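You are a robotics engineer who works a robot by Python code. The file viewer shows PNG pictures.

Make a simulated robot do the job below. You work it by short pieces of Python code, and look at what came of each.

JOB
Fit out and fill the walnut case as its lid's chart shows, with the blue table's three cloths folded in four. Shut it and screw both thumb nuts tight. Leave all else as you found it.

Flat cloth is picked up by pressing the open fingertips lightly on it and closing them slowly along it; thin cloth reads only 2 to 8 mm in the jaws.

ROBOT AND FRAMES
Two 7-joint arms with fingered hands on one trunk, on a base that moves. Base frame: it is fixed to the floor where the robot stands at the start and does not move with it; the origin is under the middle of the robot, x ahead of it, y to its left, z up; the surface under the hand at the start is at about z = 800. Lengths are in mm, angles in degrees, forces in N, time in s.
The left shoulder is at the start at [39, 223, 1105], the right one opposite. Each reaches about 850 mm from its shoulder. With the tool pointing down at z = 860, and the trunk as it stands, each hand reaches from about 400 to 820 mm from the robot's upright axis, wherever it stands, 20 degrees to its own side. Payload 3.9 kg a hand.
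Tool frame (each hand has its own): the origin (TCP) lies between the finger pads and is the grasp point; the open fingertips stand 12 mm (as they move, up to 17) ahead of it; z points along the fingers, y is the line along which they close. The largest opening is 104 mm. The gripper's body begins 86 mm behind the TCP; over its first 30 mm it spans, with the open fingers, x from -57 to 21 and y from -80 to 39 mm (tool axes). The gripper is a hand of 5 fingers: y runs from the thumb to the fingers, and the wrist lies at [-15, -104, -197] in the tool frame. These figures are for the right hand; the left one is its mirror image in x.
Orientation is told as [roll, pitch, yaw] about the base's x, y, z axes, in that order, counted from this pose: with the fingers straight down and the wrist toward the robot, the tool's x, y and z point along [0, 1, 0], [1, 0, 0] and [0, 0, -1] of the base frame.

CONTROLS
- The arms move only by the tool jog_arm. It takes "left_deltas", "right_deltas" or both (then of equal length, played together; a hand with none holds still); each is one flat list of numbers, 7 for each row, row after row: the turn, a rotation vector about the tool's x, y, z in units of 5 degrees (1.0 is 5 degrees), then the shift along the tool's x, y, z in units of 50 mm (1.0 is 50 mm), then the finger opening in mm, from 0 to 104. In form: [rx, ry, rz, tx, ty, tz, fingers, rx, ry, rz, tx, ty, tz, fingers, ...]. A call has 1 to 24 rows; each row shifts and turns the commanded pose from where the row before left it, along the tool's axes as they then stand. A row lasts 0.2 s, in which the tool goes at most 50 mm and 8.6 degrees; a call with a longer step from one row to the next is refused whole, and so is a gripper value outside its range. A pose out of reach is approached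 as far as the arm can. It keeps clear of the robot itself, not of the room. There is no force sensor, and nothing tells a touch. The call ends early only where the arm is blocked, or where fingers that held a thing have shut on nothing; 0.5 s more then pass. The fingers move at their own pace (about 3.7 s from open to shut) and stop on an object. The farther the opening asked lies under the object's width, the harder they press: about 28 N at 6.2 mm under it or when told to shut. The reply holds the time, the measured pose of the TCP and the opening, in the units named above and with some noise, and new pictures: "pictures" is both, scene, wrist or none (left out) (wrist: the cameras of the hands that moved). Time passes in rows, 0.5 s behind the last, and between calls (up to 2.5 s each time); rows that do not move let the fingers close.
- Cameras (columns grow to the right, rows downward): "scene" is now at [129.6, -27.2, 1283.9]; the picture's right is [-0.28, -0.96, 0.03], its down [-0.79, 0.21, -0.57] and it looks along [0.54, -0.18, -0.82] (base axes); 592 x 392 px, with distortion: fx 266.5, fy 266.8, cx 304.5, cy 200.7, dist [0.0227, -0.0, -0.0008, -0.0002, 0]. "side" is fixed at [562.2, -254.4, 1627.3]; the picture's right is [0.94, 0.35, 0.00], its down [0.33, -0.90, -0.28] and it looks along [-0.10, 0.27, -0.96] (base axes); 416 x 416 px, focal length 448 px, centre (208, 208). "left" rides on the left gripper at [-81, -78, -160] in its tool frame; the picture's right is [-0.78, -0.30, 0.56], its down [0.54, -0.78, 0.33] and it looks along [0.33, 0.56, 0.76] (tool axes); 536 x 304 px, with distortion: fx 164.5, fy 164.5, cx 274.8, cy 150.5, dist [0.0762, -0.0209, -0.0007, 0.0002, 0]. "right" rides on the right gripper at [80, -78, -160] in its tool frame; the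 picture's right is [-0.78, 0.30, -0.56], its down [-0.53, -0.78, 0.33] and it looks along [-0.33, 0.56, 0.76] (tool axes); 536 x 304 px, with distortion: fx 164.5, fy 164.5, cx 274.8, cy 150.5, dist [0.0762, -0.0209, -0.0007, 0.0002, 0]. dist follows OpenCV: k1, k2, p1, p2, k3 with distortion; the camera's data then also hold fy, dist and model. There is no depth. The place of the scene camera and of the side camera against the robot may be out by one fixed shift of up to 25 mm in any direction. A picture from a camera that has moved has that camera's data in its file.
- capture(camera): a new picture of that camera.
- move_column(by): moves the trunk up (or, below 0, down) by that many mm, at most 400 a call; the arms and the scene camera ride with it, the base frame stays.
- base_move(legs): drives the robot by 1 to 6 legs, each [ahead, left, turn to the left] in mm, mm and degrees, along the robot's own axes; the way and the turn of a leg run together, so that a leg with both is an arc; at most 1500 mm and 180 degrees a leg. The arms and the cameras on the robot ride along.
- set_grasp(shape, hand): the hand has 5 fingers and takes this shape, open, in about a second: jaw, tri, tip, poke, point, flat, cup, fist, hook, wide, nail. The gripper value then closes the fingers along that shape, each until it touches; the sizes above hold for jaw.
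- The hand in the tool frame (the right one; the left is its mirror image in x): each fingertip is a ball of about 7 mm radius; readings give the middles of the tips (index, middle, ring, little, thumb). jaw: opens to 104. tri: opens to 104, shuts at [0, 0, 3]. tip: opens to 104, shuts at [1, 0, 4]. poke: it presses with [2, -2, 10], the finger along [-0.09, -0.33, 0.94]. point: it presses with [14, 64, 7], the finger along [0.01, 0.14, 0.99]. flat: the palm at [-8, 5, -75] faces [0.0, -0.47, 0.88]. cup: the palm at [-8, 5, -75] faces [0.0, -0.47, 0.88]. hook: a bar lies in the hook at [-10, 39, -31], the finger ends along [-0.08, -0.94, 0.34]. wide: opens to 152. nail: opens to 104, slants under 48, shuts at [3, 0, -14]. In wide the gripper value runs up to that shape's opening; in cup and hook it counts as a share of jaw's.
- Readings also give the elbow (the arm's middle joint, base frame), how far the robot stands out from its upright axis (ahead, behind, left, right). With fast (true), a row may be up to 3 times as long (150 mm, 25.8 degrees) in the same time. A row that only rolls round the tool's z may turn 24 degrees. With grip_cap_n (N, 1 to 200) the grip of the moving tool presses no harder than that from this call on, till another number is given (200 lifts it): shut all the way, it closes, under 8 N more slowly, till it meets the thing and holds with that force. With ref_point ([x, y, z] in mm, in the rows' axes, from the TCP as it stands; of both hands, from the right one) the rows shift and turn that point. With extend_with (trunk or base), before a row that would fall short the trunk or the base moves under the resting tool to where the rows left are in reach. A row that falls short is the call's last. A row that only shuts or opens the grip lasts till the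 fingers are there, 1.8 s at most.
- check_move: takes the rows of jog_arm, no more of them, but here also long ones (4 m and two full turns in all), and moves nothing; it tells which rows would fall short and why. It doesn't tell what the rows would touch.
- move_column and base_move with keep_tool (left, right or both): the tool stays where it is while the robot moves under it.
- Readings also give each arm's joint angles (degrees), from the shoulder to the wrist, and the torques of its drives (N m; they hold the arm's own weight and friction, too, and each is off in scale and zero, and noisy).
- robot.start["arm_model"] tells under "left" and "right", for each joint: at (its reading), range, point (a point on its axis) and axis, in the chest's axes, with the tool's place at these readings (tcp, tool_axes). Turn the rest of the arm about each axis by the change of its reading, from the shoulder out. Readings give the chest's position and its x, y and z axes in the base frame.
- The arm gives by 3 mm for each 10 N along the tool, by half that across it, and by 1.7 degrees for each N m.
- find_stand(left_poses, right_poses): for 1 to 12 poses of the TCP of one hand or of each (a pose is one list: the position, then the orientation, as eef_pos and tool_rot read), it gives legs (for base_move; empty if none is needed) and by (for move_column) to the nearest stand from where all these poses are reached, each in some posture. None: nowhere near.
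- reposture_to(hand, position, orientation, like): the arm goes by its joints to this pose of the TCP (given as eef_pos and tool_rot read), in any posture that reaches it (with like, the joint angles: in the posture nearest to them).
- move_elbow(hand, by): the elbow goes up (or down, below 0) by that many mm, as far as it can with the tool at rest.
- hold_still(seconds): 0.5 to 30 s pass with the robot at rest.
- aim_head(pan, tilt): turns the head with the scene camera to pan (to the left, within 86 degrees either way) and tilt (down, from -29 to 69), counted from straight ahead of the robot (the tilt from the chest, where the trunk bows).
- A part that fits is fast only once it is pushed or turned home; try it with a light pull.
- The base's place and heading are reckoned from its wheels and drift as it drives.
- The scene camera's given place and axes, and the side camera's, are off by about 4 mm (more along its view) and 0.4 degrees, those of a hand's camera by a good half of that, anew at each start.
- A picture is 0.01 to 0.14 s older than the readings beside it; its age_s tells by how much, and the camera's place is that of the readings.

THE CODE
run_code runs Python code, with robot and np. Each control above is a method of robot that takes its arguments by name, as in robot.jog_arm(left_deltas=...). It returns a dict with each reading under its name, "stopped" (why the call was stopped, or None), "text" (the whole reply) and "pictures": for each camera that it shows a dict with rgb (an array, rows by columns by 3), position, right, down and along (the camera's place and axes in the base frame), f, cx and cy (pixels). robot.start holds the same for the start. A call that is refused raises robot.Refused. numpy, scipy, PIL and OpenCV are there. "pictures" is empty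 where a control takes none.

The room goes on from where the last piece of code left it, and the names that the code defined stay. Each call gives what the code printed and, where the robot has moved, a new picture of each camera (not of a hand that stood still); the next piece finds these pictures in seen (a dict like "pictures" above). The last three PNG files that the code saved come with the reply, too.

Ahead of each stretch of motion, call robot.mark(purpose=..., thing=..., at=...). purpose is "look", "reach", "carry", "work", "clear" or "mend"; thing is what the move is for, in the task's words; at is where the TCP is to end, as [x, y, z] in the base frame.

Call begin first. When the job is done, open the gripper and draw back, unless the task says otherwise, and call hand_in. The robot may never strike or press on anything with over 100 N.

Request:
begin()

```text
The code runs in /workdir/runs/start0.
t: 0.0
left_eef_pos: [501.6, 106.3, 946.1]
left_tool_rot: [0.1, 0.0, 0.0]
left_finger_gap: 103.7
left_shape: jaw
left_fingertips: [[-5.9, 58.2, 3.7], [10.9, 59.4, 4.6], [28.4, 60.3, 0.1], [43.3, 57.4, -19.2], [-0.1, -58.5, 1.7]]
left_joint angles: [81.0, 34.6, -64.8, 114.9, 49.2, -98.4, 67.5]
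left_joint torques: [14.36, 1.17, 6.41, 0.77, -0.63, 0.36, 0.04]
left_elbow: [312.0, 394.0, 1042.0]
right_eef_pos: [406.9, -262.1, 984.5]
right_tool_rot: [0.0, 0.1, 0.0]
right_finger_gap: 103.7
right_shape: jaw
right_fingertips: [[6.4, 57.8, 3.4], [-10.3, 58.7, 4.3], [-28.3, 58.7, -0.4], [-43.1, 57.1, -19.4], [-0.3, -59.1, 1.7]]
right_joint angles: [-11.7, 122.8, 23.8, 135.0, 78.0, -52.5, 70.9]
right_joint torques: [6.59, 10.47, 6.45, -3.42, -0.39, 0.25, -0.01]
right_elbow: [112.0, -494.0, 1275.0]
trunk travel left (down, up): [-224.0, 167.0]
robot x, y, heading: [-0.4, -2.1, 0.0]
stands out: [580.0, 400.0, 470.0, 570.0]
chest position: [0.4, -0.8, 1108.5]
chest axes: [[0.9948, 0.0001, -0.1019], [0.0, 1.0, 0.0007], [0.1019, -0.0007, 0.9948]]
head pan, tilt: [-16.2, 49.6]
at 0 s; pictures: scene, right, left, side
```

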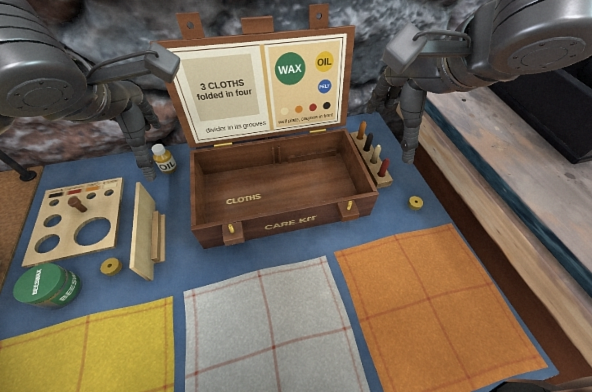

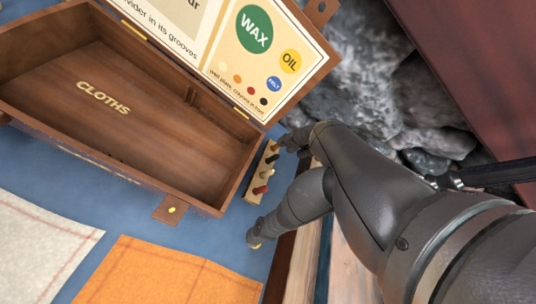

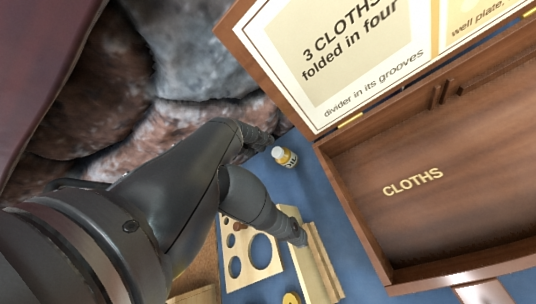

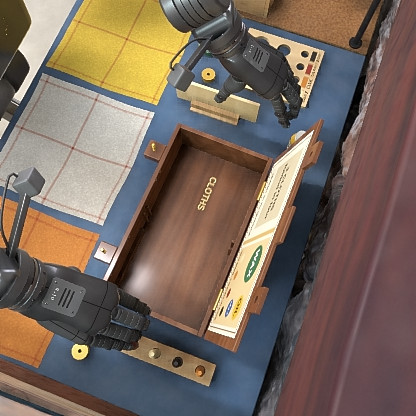

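```python
import numpy as np, cv2, json
from PIL import Image
S=robot.start
print(S.keys())
for k,v in S['pictures'].items():
    print(k,{a:(b if a!='rgb' else b.shape) for a,b in v.items()})
def save(img,name,scale=2,crop=None):
    if crop is not None:
        x0,y0,x1,y1=crop; img=img[y0:y1,x0:x1]
    im=cv2.resize(img,None,fx=scale,fy=scale,interpolation=cv2.INTER_CUBIC)
    Image.fromarray(im).save(name)
save(S['pictures']['scene']['rgb'],'a.png',3)
save(S['pictures']['side']['rgb'],'b.png',3)
save(S['pictures']['left']['rgb'],'c.png',3)
print(S['arm_model'])
```

```text
dict_keys(['stopped', 'text', 't', 'left_eef_pos', 'left_tool_rot', 'left_finger_gap', 'left_shape', 'left_fingertips', 'left_joint angles', 'left_joint torques', 'left_elbow', 'right_eef_pos', 'right_tool_rot', 'right_finger_gap', 'right_shape', 'right_fingertips', 'right_joint angles', 'right_joint torques', 'right_elbow', 'trunk travel left (down, up)', 'robot x, y, heading', 'stands out', 'chest position', 'chest axes', 'head pan, tilt', 'pictures', 'arm_model'])
scene {'position': array([ 129.6,  -27.2, 1283.9]), 'right': array([-0.2769, -0.9605,  0.0277]), 'down': array([-0.7939,  0.2124, -0.5698]), 'along': array([ 0.5414, -0.1797, -0.8213]), 'f': 266.5, 'cx': 304.5, 'cy': 200.7, 'fy': 266.8, 'dist': array([ 0.0227, -0.    , -0.0008, -0.0002,  0.    ]), 'model': 'radial', 'age_s': 0.086, 'rgb': (392, 592, 3)}
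right {'position': array([ 328.3, -182.4, 1144.4]), 'right': array([ 0.2971, -0.7754,  0.5573]), 'down': array([-0.7772, -0.5355, -0.3306]), 'along': array([ 0.5548, -0.3348, -0.7617]), 'f': 164.5, 'cx': 274.8, 'cy': 150.5, 'fy': 164.5, 'dist': array([ 0.0762, -0.0209, -0.0007,  0.0002,  0.    ]), 'model': 'radial', 'age_s': 0.08, 'rgb': (304, 536, 3)}
left {'position': array([ 423.8,   26. , 1105. ]), 'right': array([-0.2963, -0.7757, -0.5572]), 'down': array([-0.777 ,  0.535 , -0.3316]), 'along': array([ 0.5554,  0.3346, -0.7613]), 'f': 164.5, 'cx': 274.8, 'cy': 150.5, 'fy': 164.5, 'dist': array([ 0.0762, -0.0209, -0.0007,  0.0002,  0.    ]), 'model': 'radial', 'age_s': 0.093, 'rgb': (304, 536, 3)}
side {'position': array([ 562.2, -254.4, 1627.3]), 'right': array([0.9383, 0.3458, 0.    ]), 'down': array([ 0.3317, -0.9   , -0.2828]), 'along': array([-0.0978,  0.2654, -0.9592]), 'f': 447.8, 'cx': 208.0, 'cy': 208.0, 'age_s': 0.07, 'rgb': (416, 416, 3)}
{'left': {'at': [81.03, 34.6, -64.78, 114.92, 49.23, -98.44, 67.52], 'range': [[-66.0, 170.0], [-23.0, 147.0], [-147.0, 147.0], [2.0, 144.0], [-164.0, 164.0], [-115.0, 115.0], [-172.0, 172.0]], 'point': [[38.8, 154.3, 0.4], [38.8, 223.9, 0.4], [118.7, 279.6, -12.2], [316.7, 394.9, -34.7], [353.4, 310.5, 1.1], [389.9, 122.4, 75.9], [427.3, 122.5, 35.6]], 'axis': [[-0.0001, -1.0, 0.0007], [0.155, 0.0007, 0.9879], [-0.8132, -0.5677, 0.128], [0.0988, -0.3514, -0.931], [-0.1774, 0.9144, -0.3639], [-0.6771, -0.3817, -0.6292], [-0.6805, -0.0008, 0.7328]], 'slides': [False, False, False, False, False, False, False], 'tcp': [514.0, 107.6, -109.6], 'tool_axes': [[-0.0001, 1.0, 0.001], [0.9947, 0.0, 0.1025], [0.1025, 0.001, -0.9947]]}, 'right': {'at': [-11.73, 122.78, 23.82, 135.01, 78.0, -52.46, 70.89], 'range': [[-66.0, 170.0], [-23.0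, 147.0], [-147.0, 147.0], [2.0, 144.0], [-164.0, 164.0], [-115.0, 115.0], [-172.0, 172.0]], 'point': [[38.8, -152.7, 0.6], [38.8, -222.2, 0.7], [49.5, -304.8, 52.9], [93.9, -493.2, 177.6], [167.6, -429.5, 160.9], [291.9, -275.5, 105.1], [329.3, -275.5, 64.7]], 'axis': [[-0.0001, -1.0, 0.0007], [-0.9793, 0.0002, 0.2023], [0.1095, -0.8403, 0.5309], [-0.2399, 0.496, 0.8346], [0.6045, 0.749, -0.2714], [0.6931, -0.3267, 0.6425], [0.6796, -0.0008, -0.7336]], 'slides': [False, False, False, False, False, False, False], 'tcp': [415.8, -260.7, -80.6], 'tool_axes': [[-0.0001, 1.0, -0.0011], [0.9949, 0.0002, 0.1013], [0.1013, -0.0011, -0.9949]]}}
at 0 s; pictures: a.png, b.png, c.png
```

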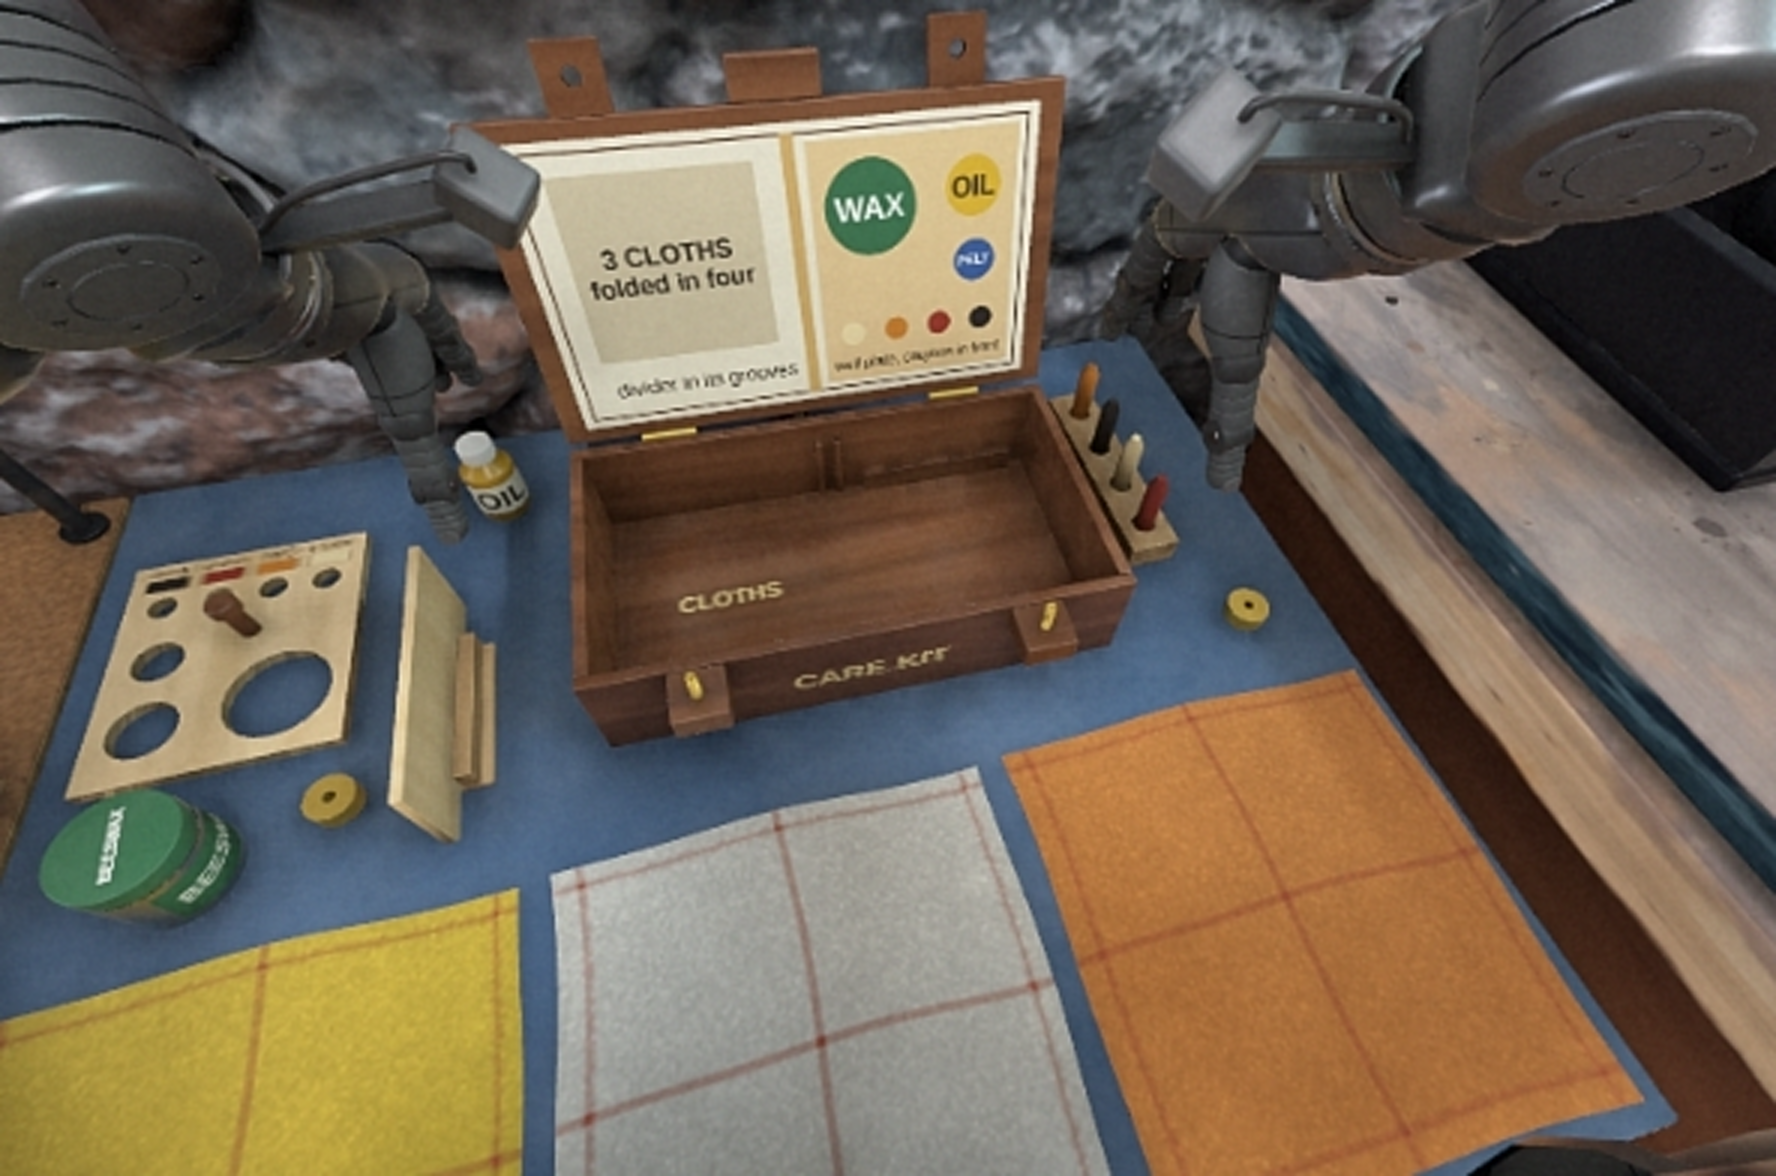

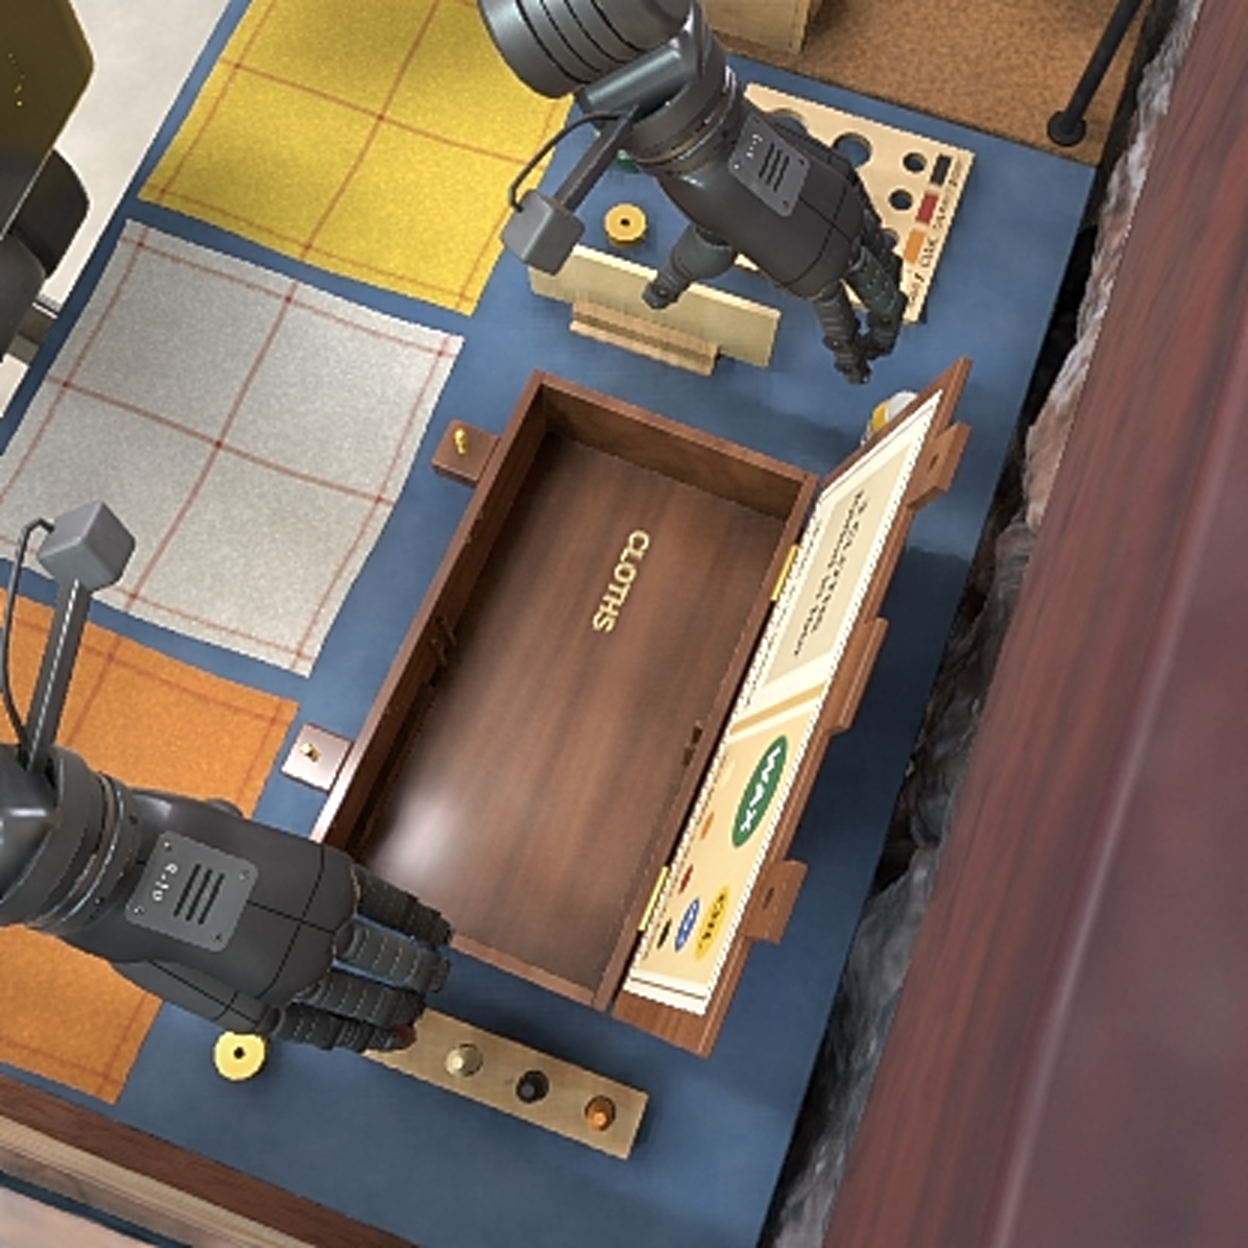

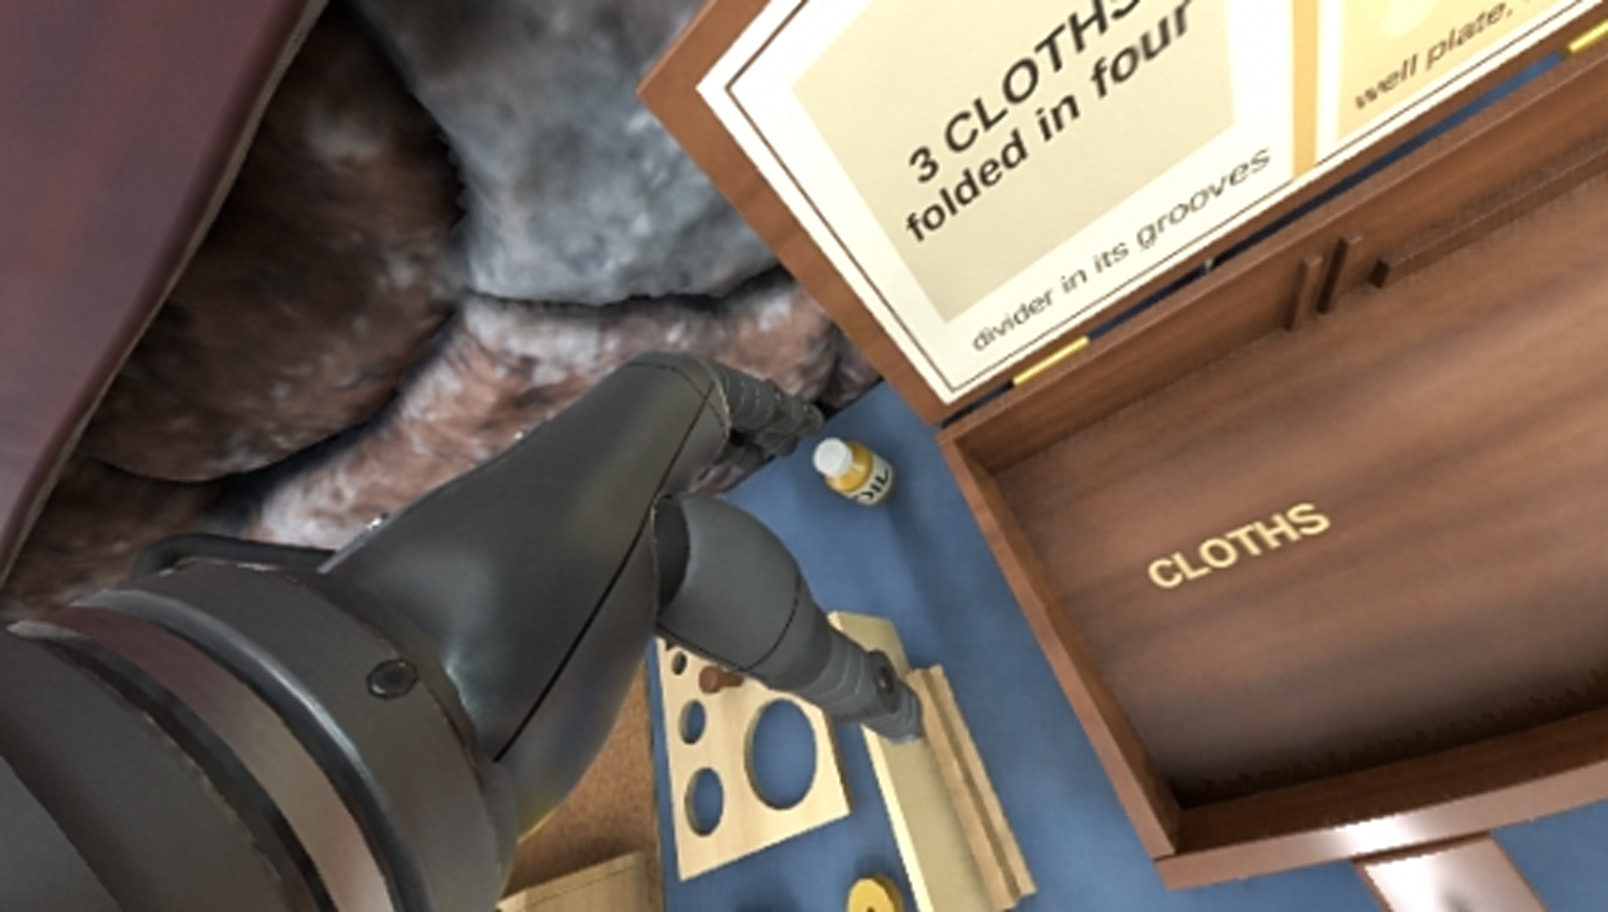

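```python
save(S['pictures']['right']['rgb'],'a.png',3)
robot.mark(purpose="look",thing="the table's left side",at=[501.6,106.3,946.1])
r=robot.aim_head(pan=25,tilt=52)
P_left=r['pictures']['scene']
save(P_left['rgb'],'b.png',3)
print(r['text'])
save(S['pictures']['scene']['rgb'],'c.png',8,(250,20,380,150))
```

```text
t: 1.5
left_eef_pos: [501.7, 106.3, 945.9]
left_tool_rot: [0.2, 0.1, 0.0]
left_finger_gap: 103.7
left_shape: jaw
left_fingertips: [[-5.9, 58.2, 3.7], [10.9, 59.4, 4.6], [28.4, 60.3, 0.1], [43.3, 57.4, -19.2], [-0.1, -58.5, 1.7]]
left_joint angles: [81.0, 34.6, -64.8, 114.8, 49.3, -98.5, 67.5]
left_joint torques: [14.45, 1.59, 6.11, 1.09, -0.66, 0.3, 0.02]
left_elbow: [312.0, 394.0, 1042.0]
right_eef_pos: [406.9, -262.5, 984.3]
right_tool_rot: [0.1, 0.2, 0.0]
right_finger_gap: 103.7
right_shape: jaw
right_fingertips: [[6.4, 57.8, 3.4], [-10.3, 58.7, 4.3], [-28.3, 58.7, -0.4], [-43.1, 57.1, -19.4], [-0.3, -59.1, 1.7]]
right_joint angles: [-11.7, 122.7, 23.7, 134.9, 78.1, -52.4, 70.7]
right_joint torques: [6.69, 10.6, 6.44, -3.59, -0.38, 0.24, -0.02]
right_elbow: [112.0, -494.0, 1275.0]
trunk travel left (down, up): [-224.0, 167.0]
robot x, y, heading: [-0.4, -2.1, 0.0]
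stands out: [580.0, 400.0, 470.0, 570.0]
chest position: [0.4, -0.8, 1108.5]
chest axes: [[0.9948, 0.0001, -0.1019], [0.0, 1.0, 0.0007], [0.1019, -0.0007, 0.9948]]
head pan, tilt: [25.1, 52.1]
at 1 s; pictures: scene, side, a.png, b.png, c.png
```

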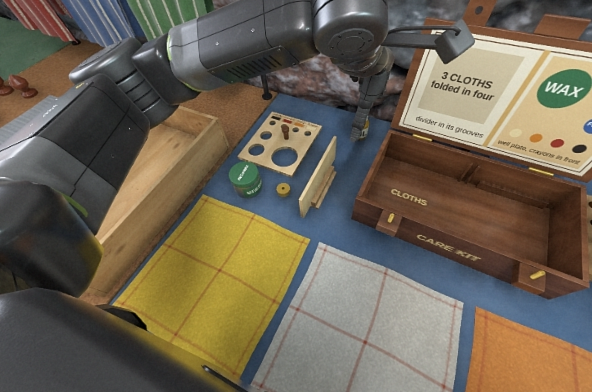

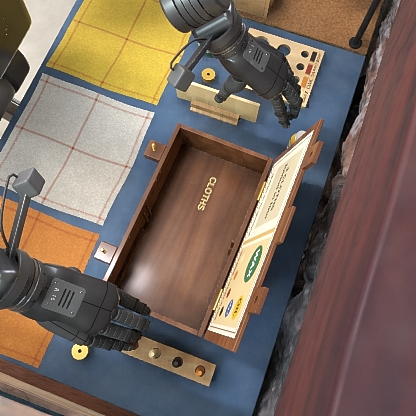

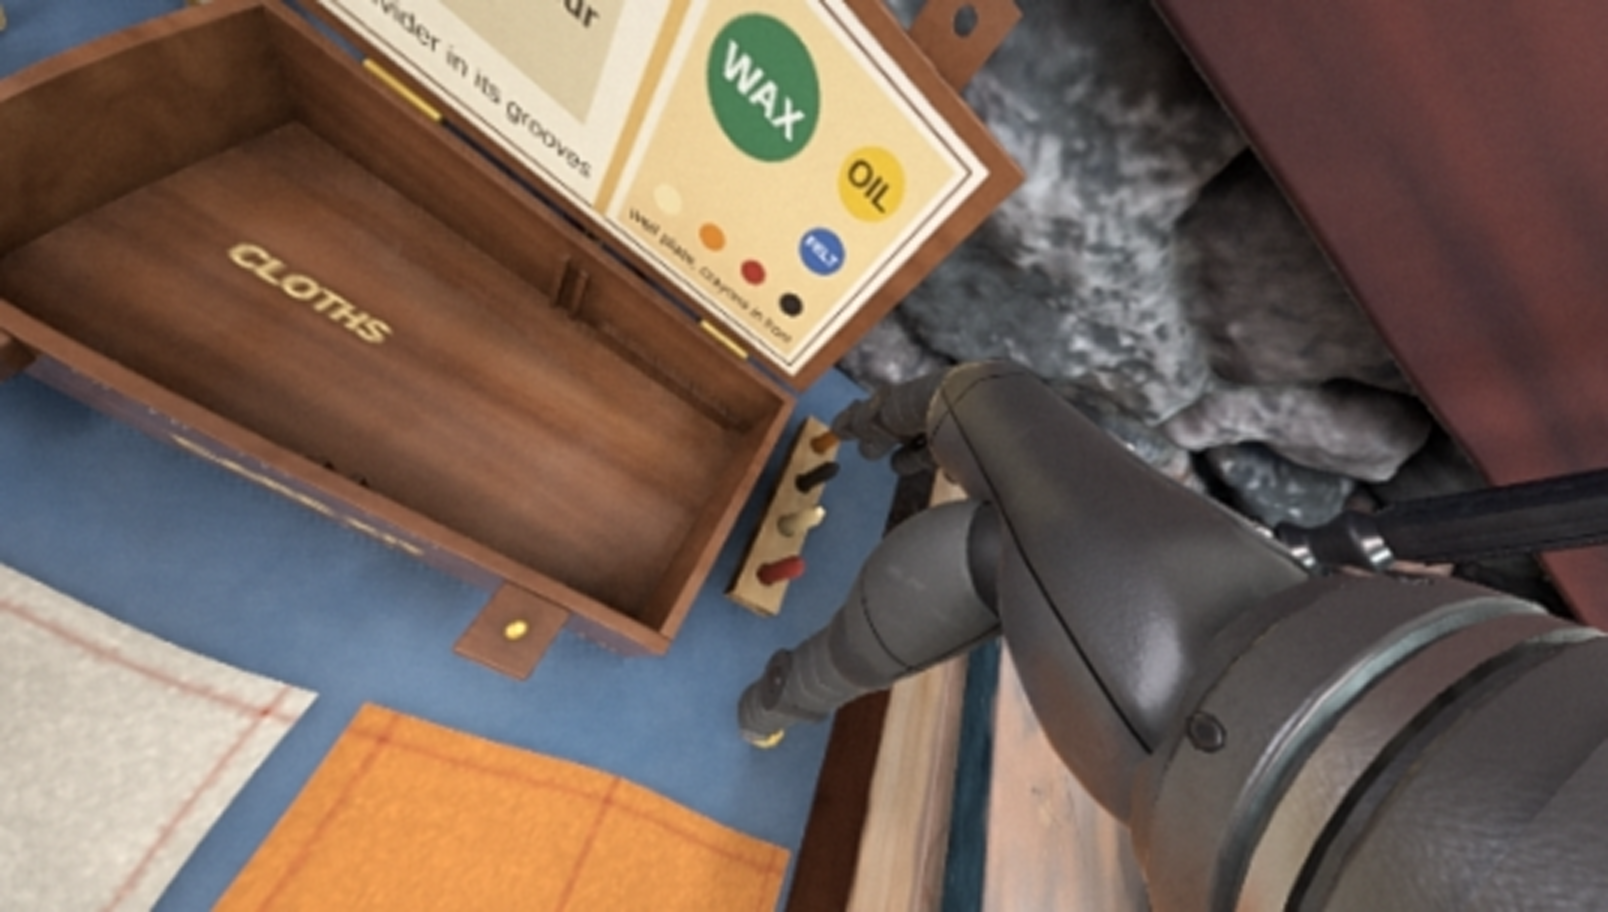

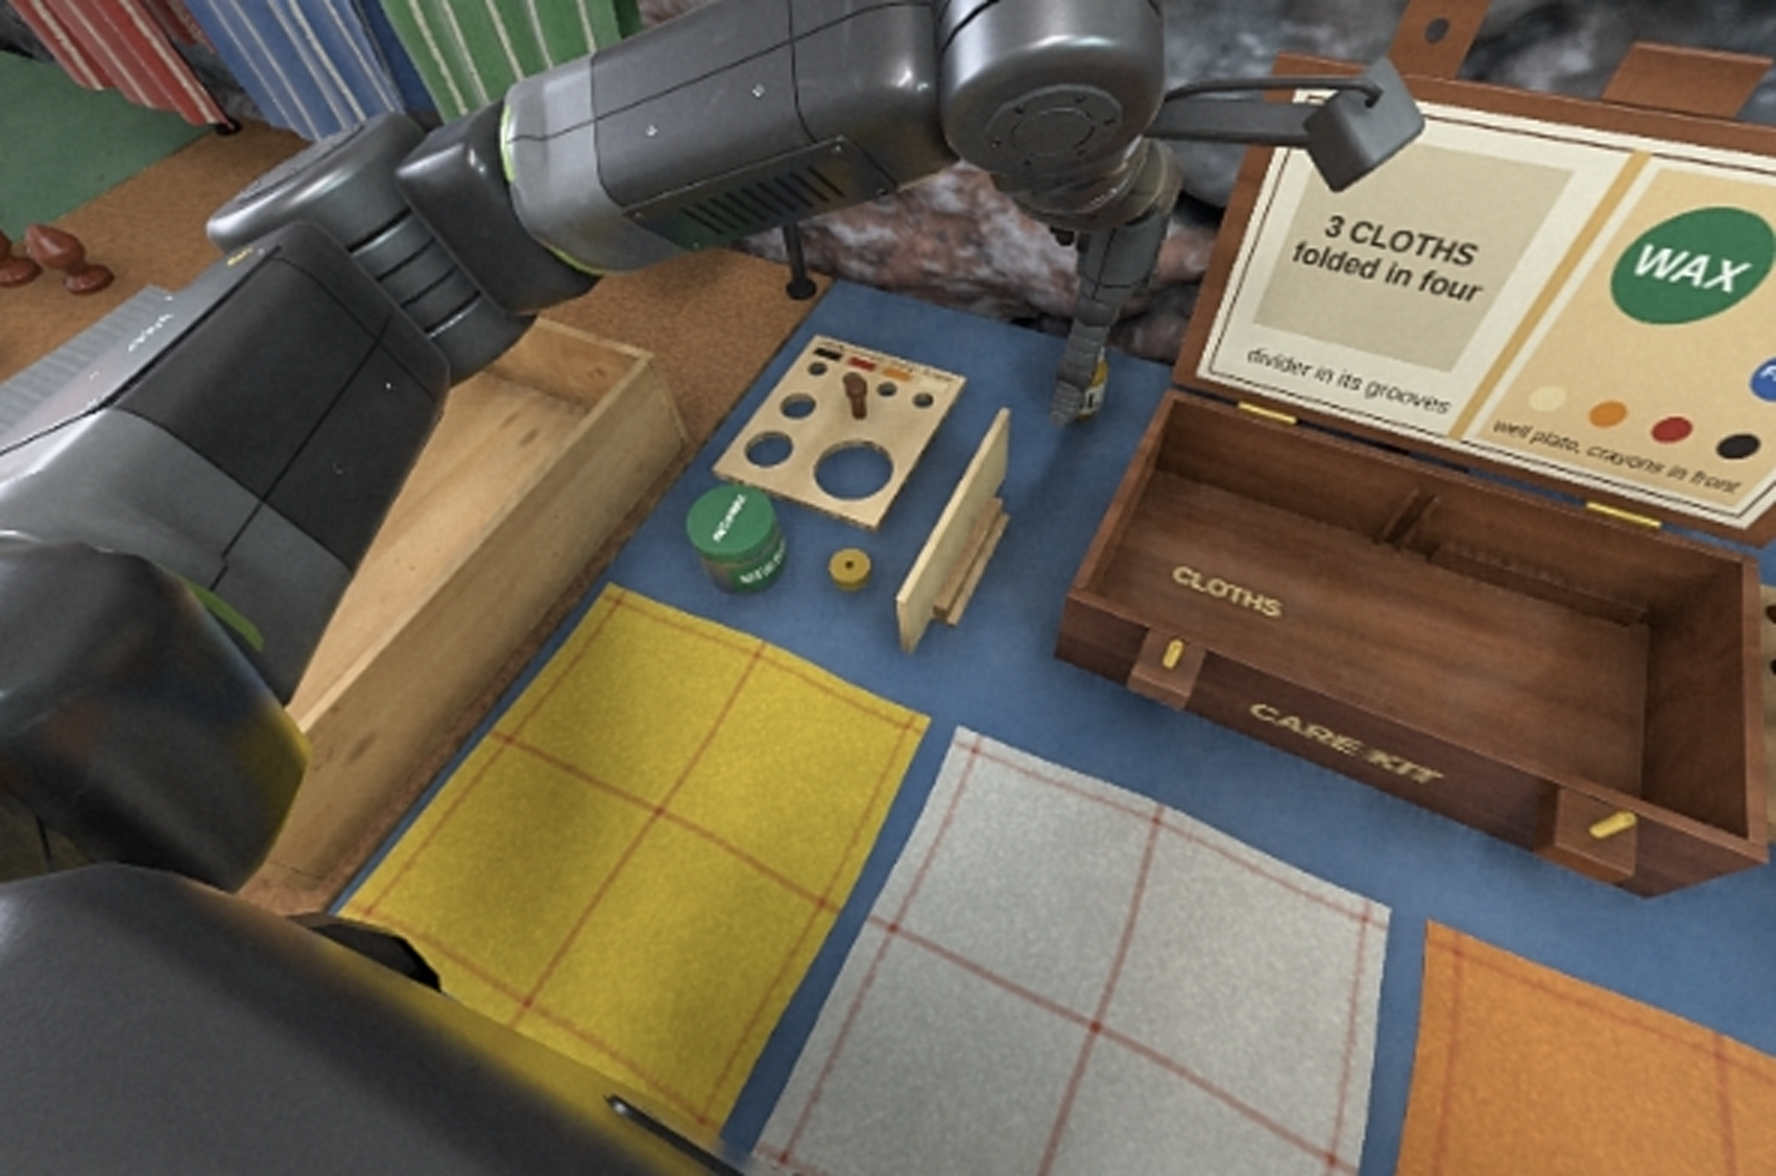

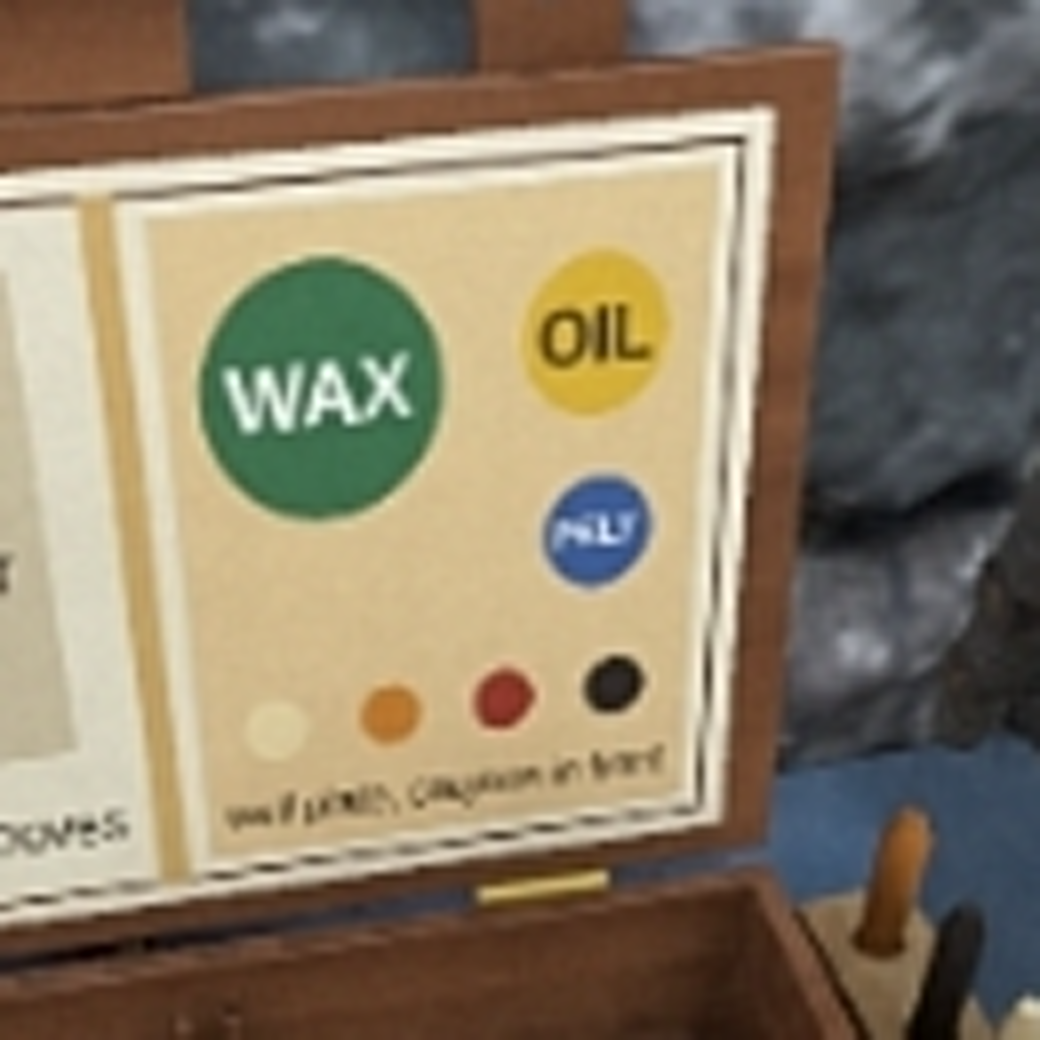

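```python
robot.mark(purpose="look",thing="the felt",at=[501.6,106.3,946.1])
r=robot.aim_head(pan=62,tilt=35)
P_l2=r['pictures']['scene']
save(P_l2['rgb'],'a.png',3)
```

```text
at 3 s; pictures: scene, side, a.png
```

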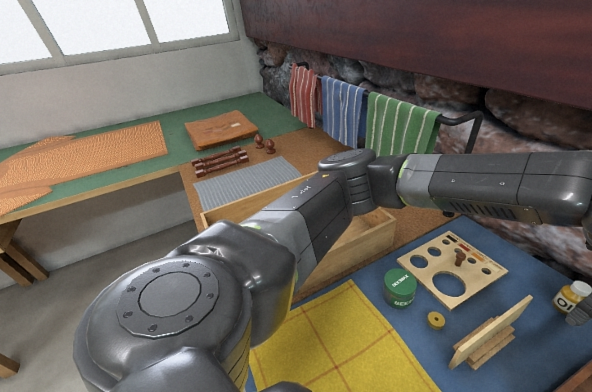

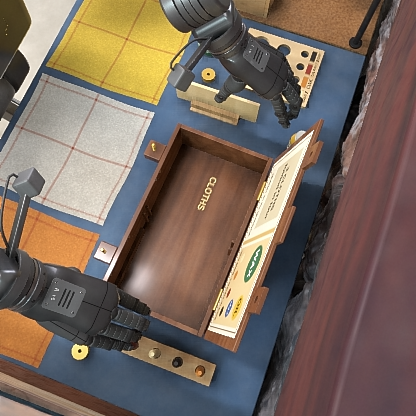

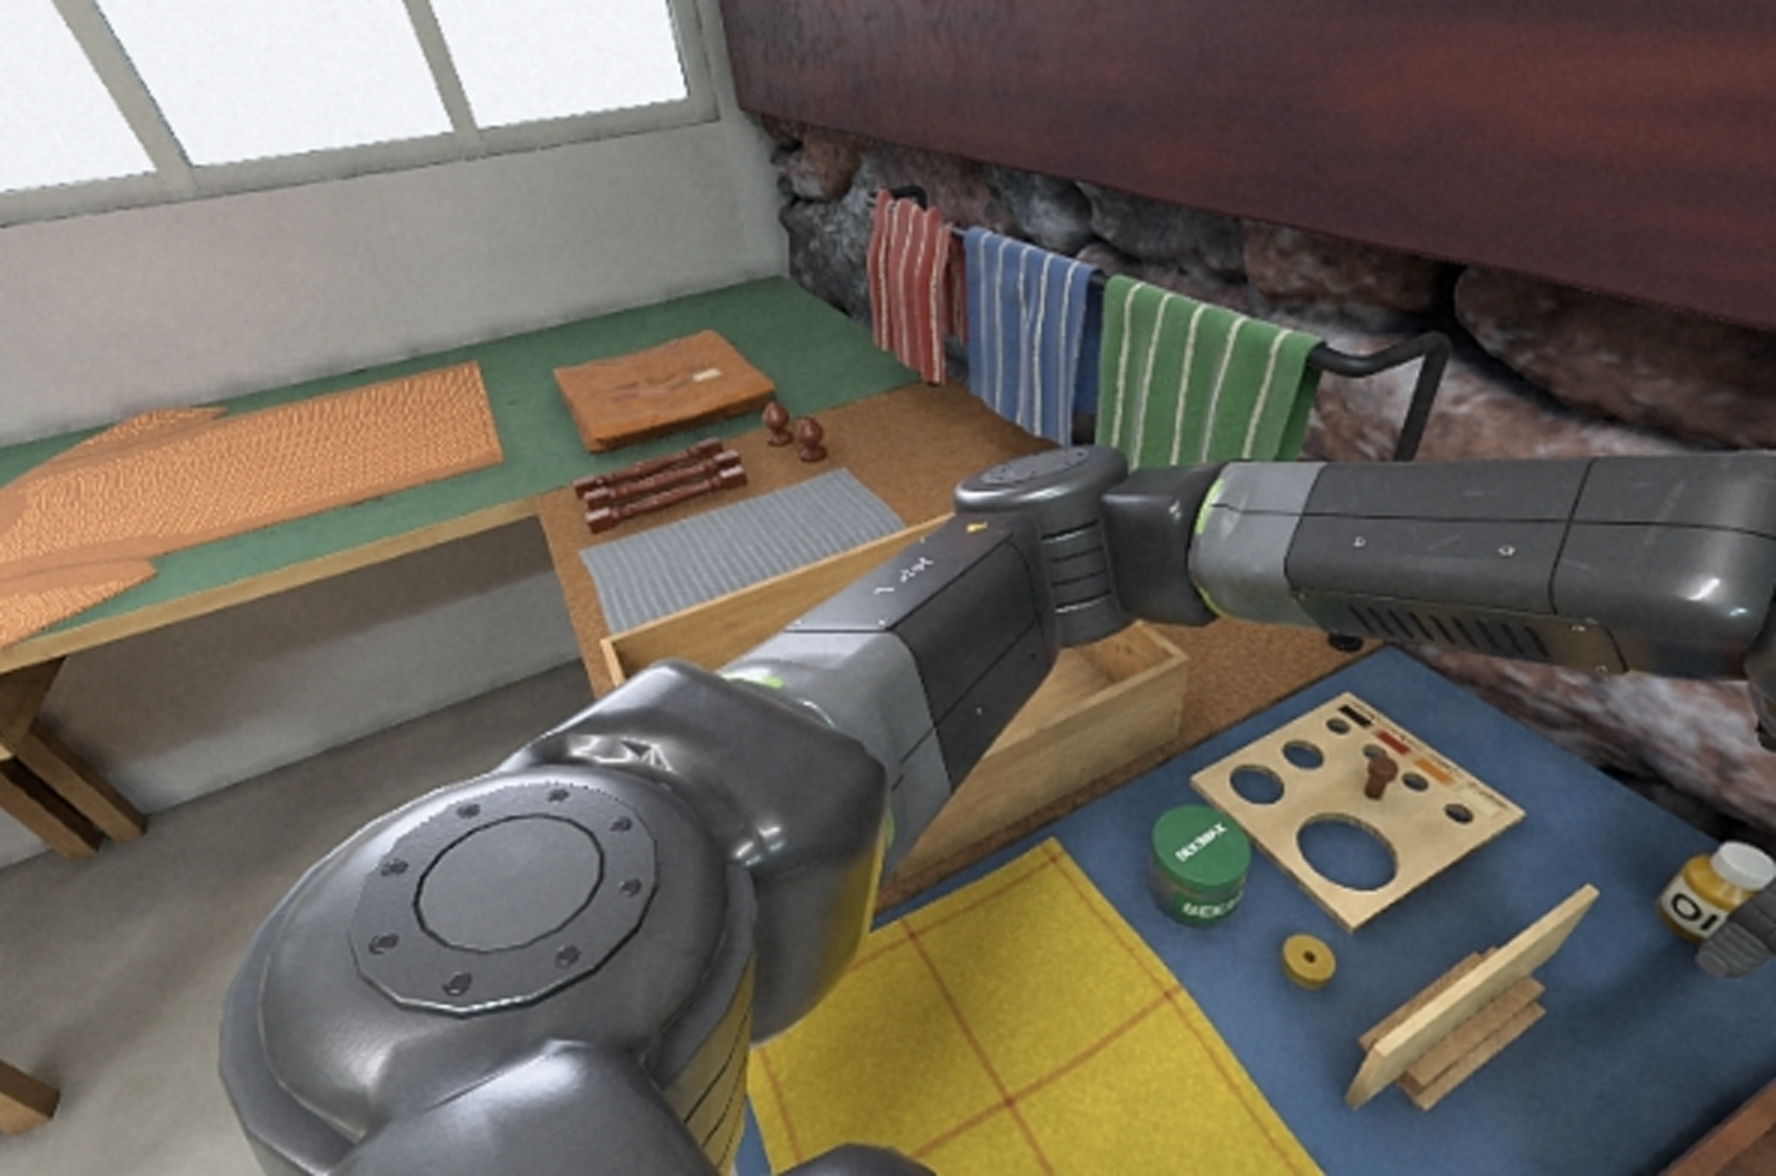

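```python
r=robot.aim_head(pan=-55,tilt=35)
P_r2=r['pictures']['scene']
save(P_r2['rgb'],'a.png',3)
save(r['pictures']['scene']['rgb'],'a.png',3)
c=robot.capture(camera='side')
print(c.keys())
save(c['pictures']['side']['rgb'],'b.png',6,(220,90,380,400))
```

```text
dict_keys(['stopped', 'text', 'taken', 'pictures'])
at 5 s; pictures: scene, side, a.png, b.png
```

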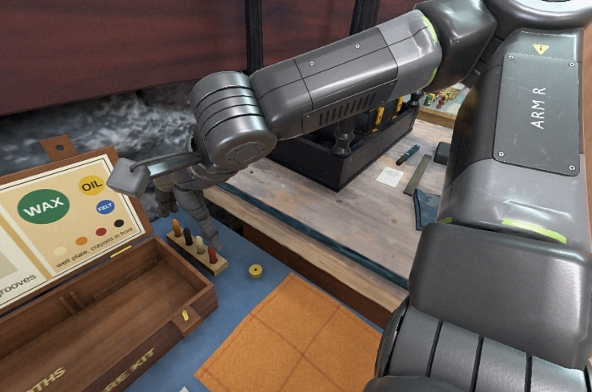

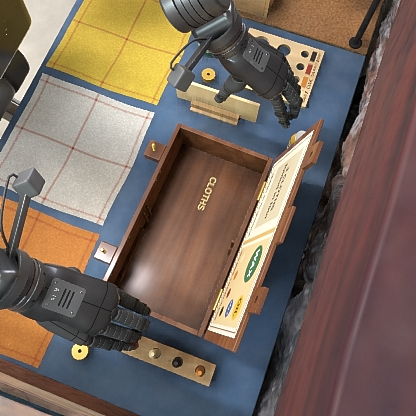

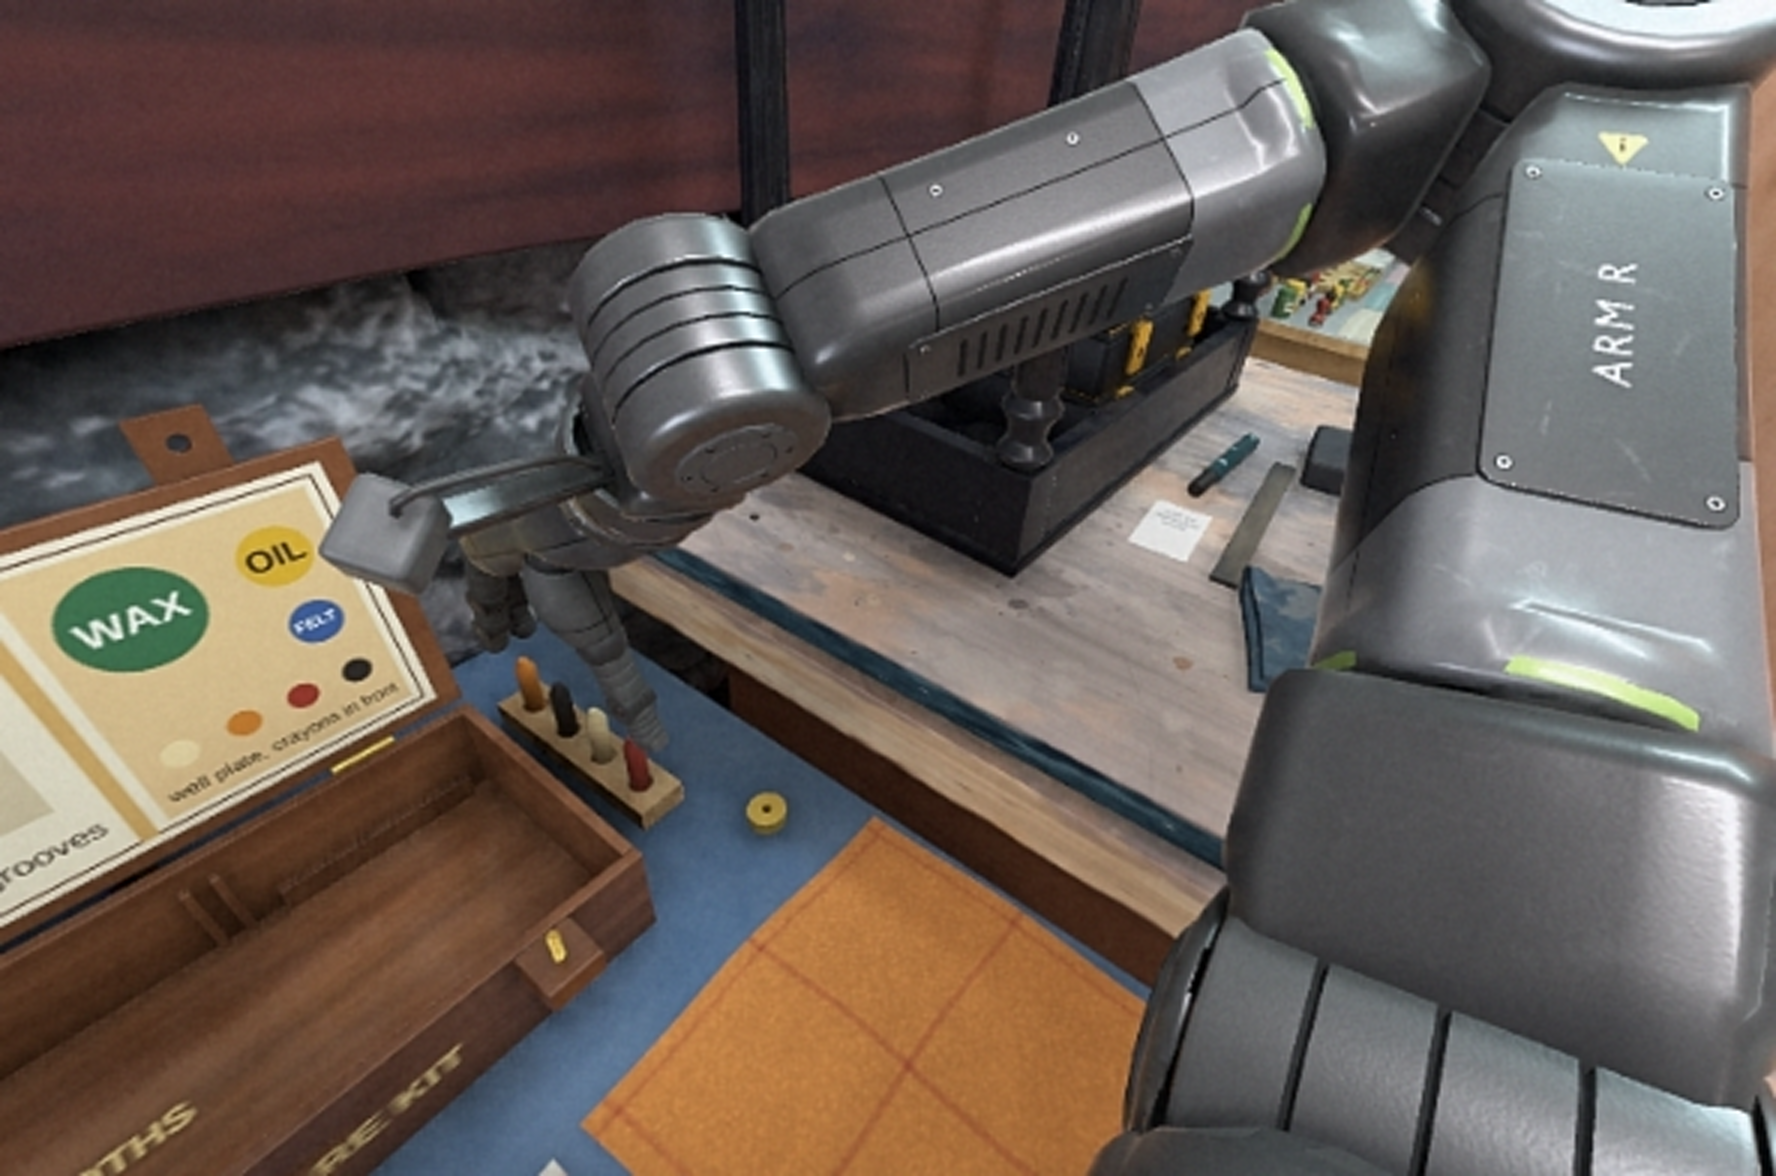

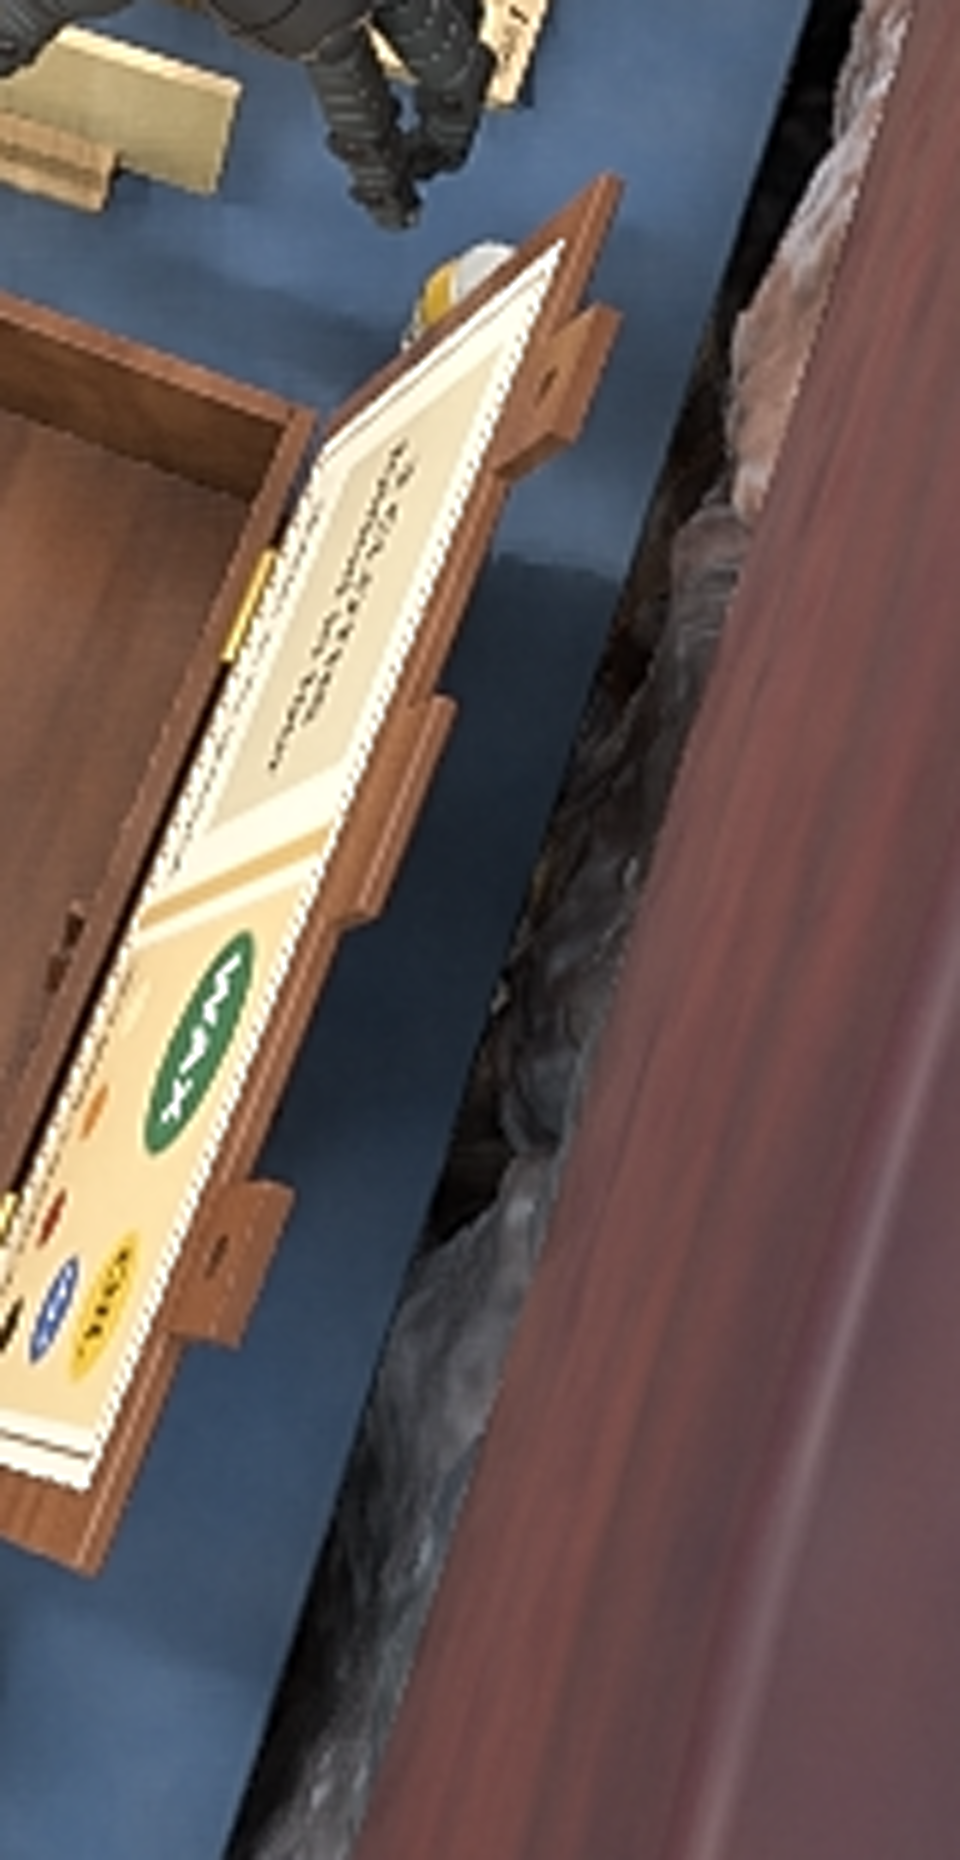

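```python
def enh(img,g=0.6):
    return (255*(img/255.0)**g).astype(np.uint8)
save(enh(S['pictures']['left']['rgb']),'a.png',10,(350,40,480,130))
save(enh(S['pictures']['scene']['rgb']),'b.png',10,(200,115,340,170))
save(enh(S['pictures']['right']['rgb']),'c.png',10,(140,30,260,130))
```

```text
at 5 s; pictures: a.png, b.png, c.png
```

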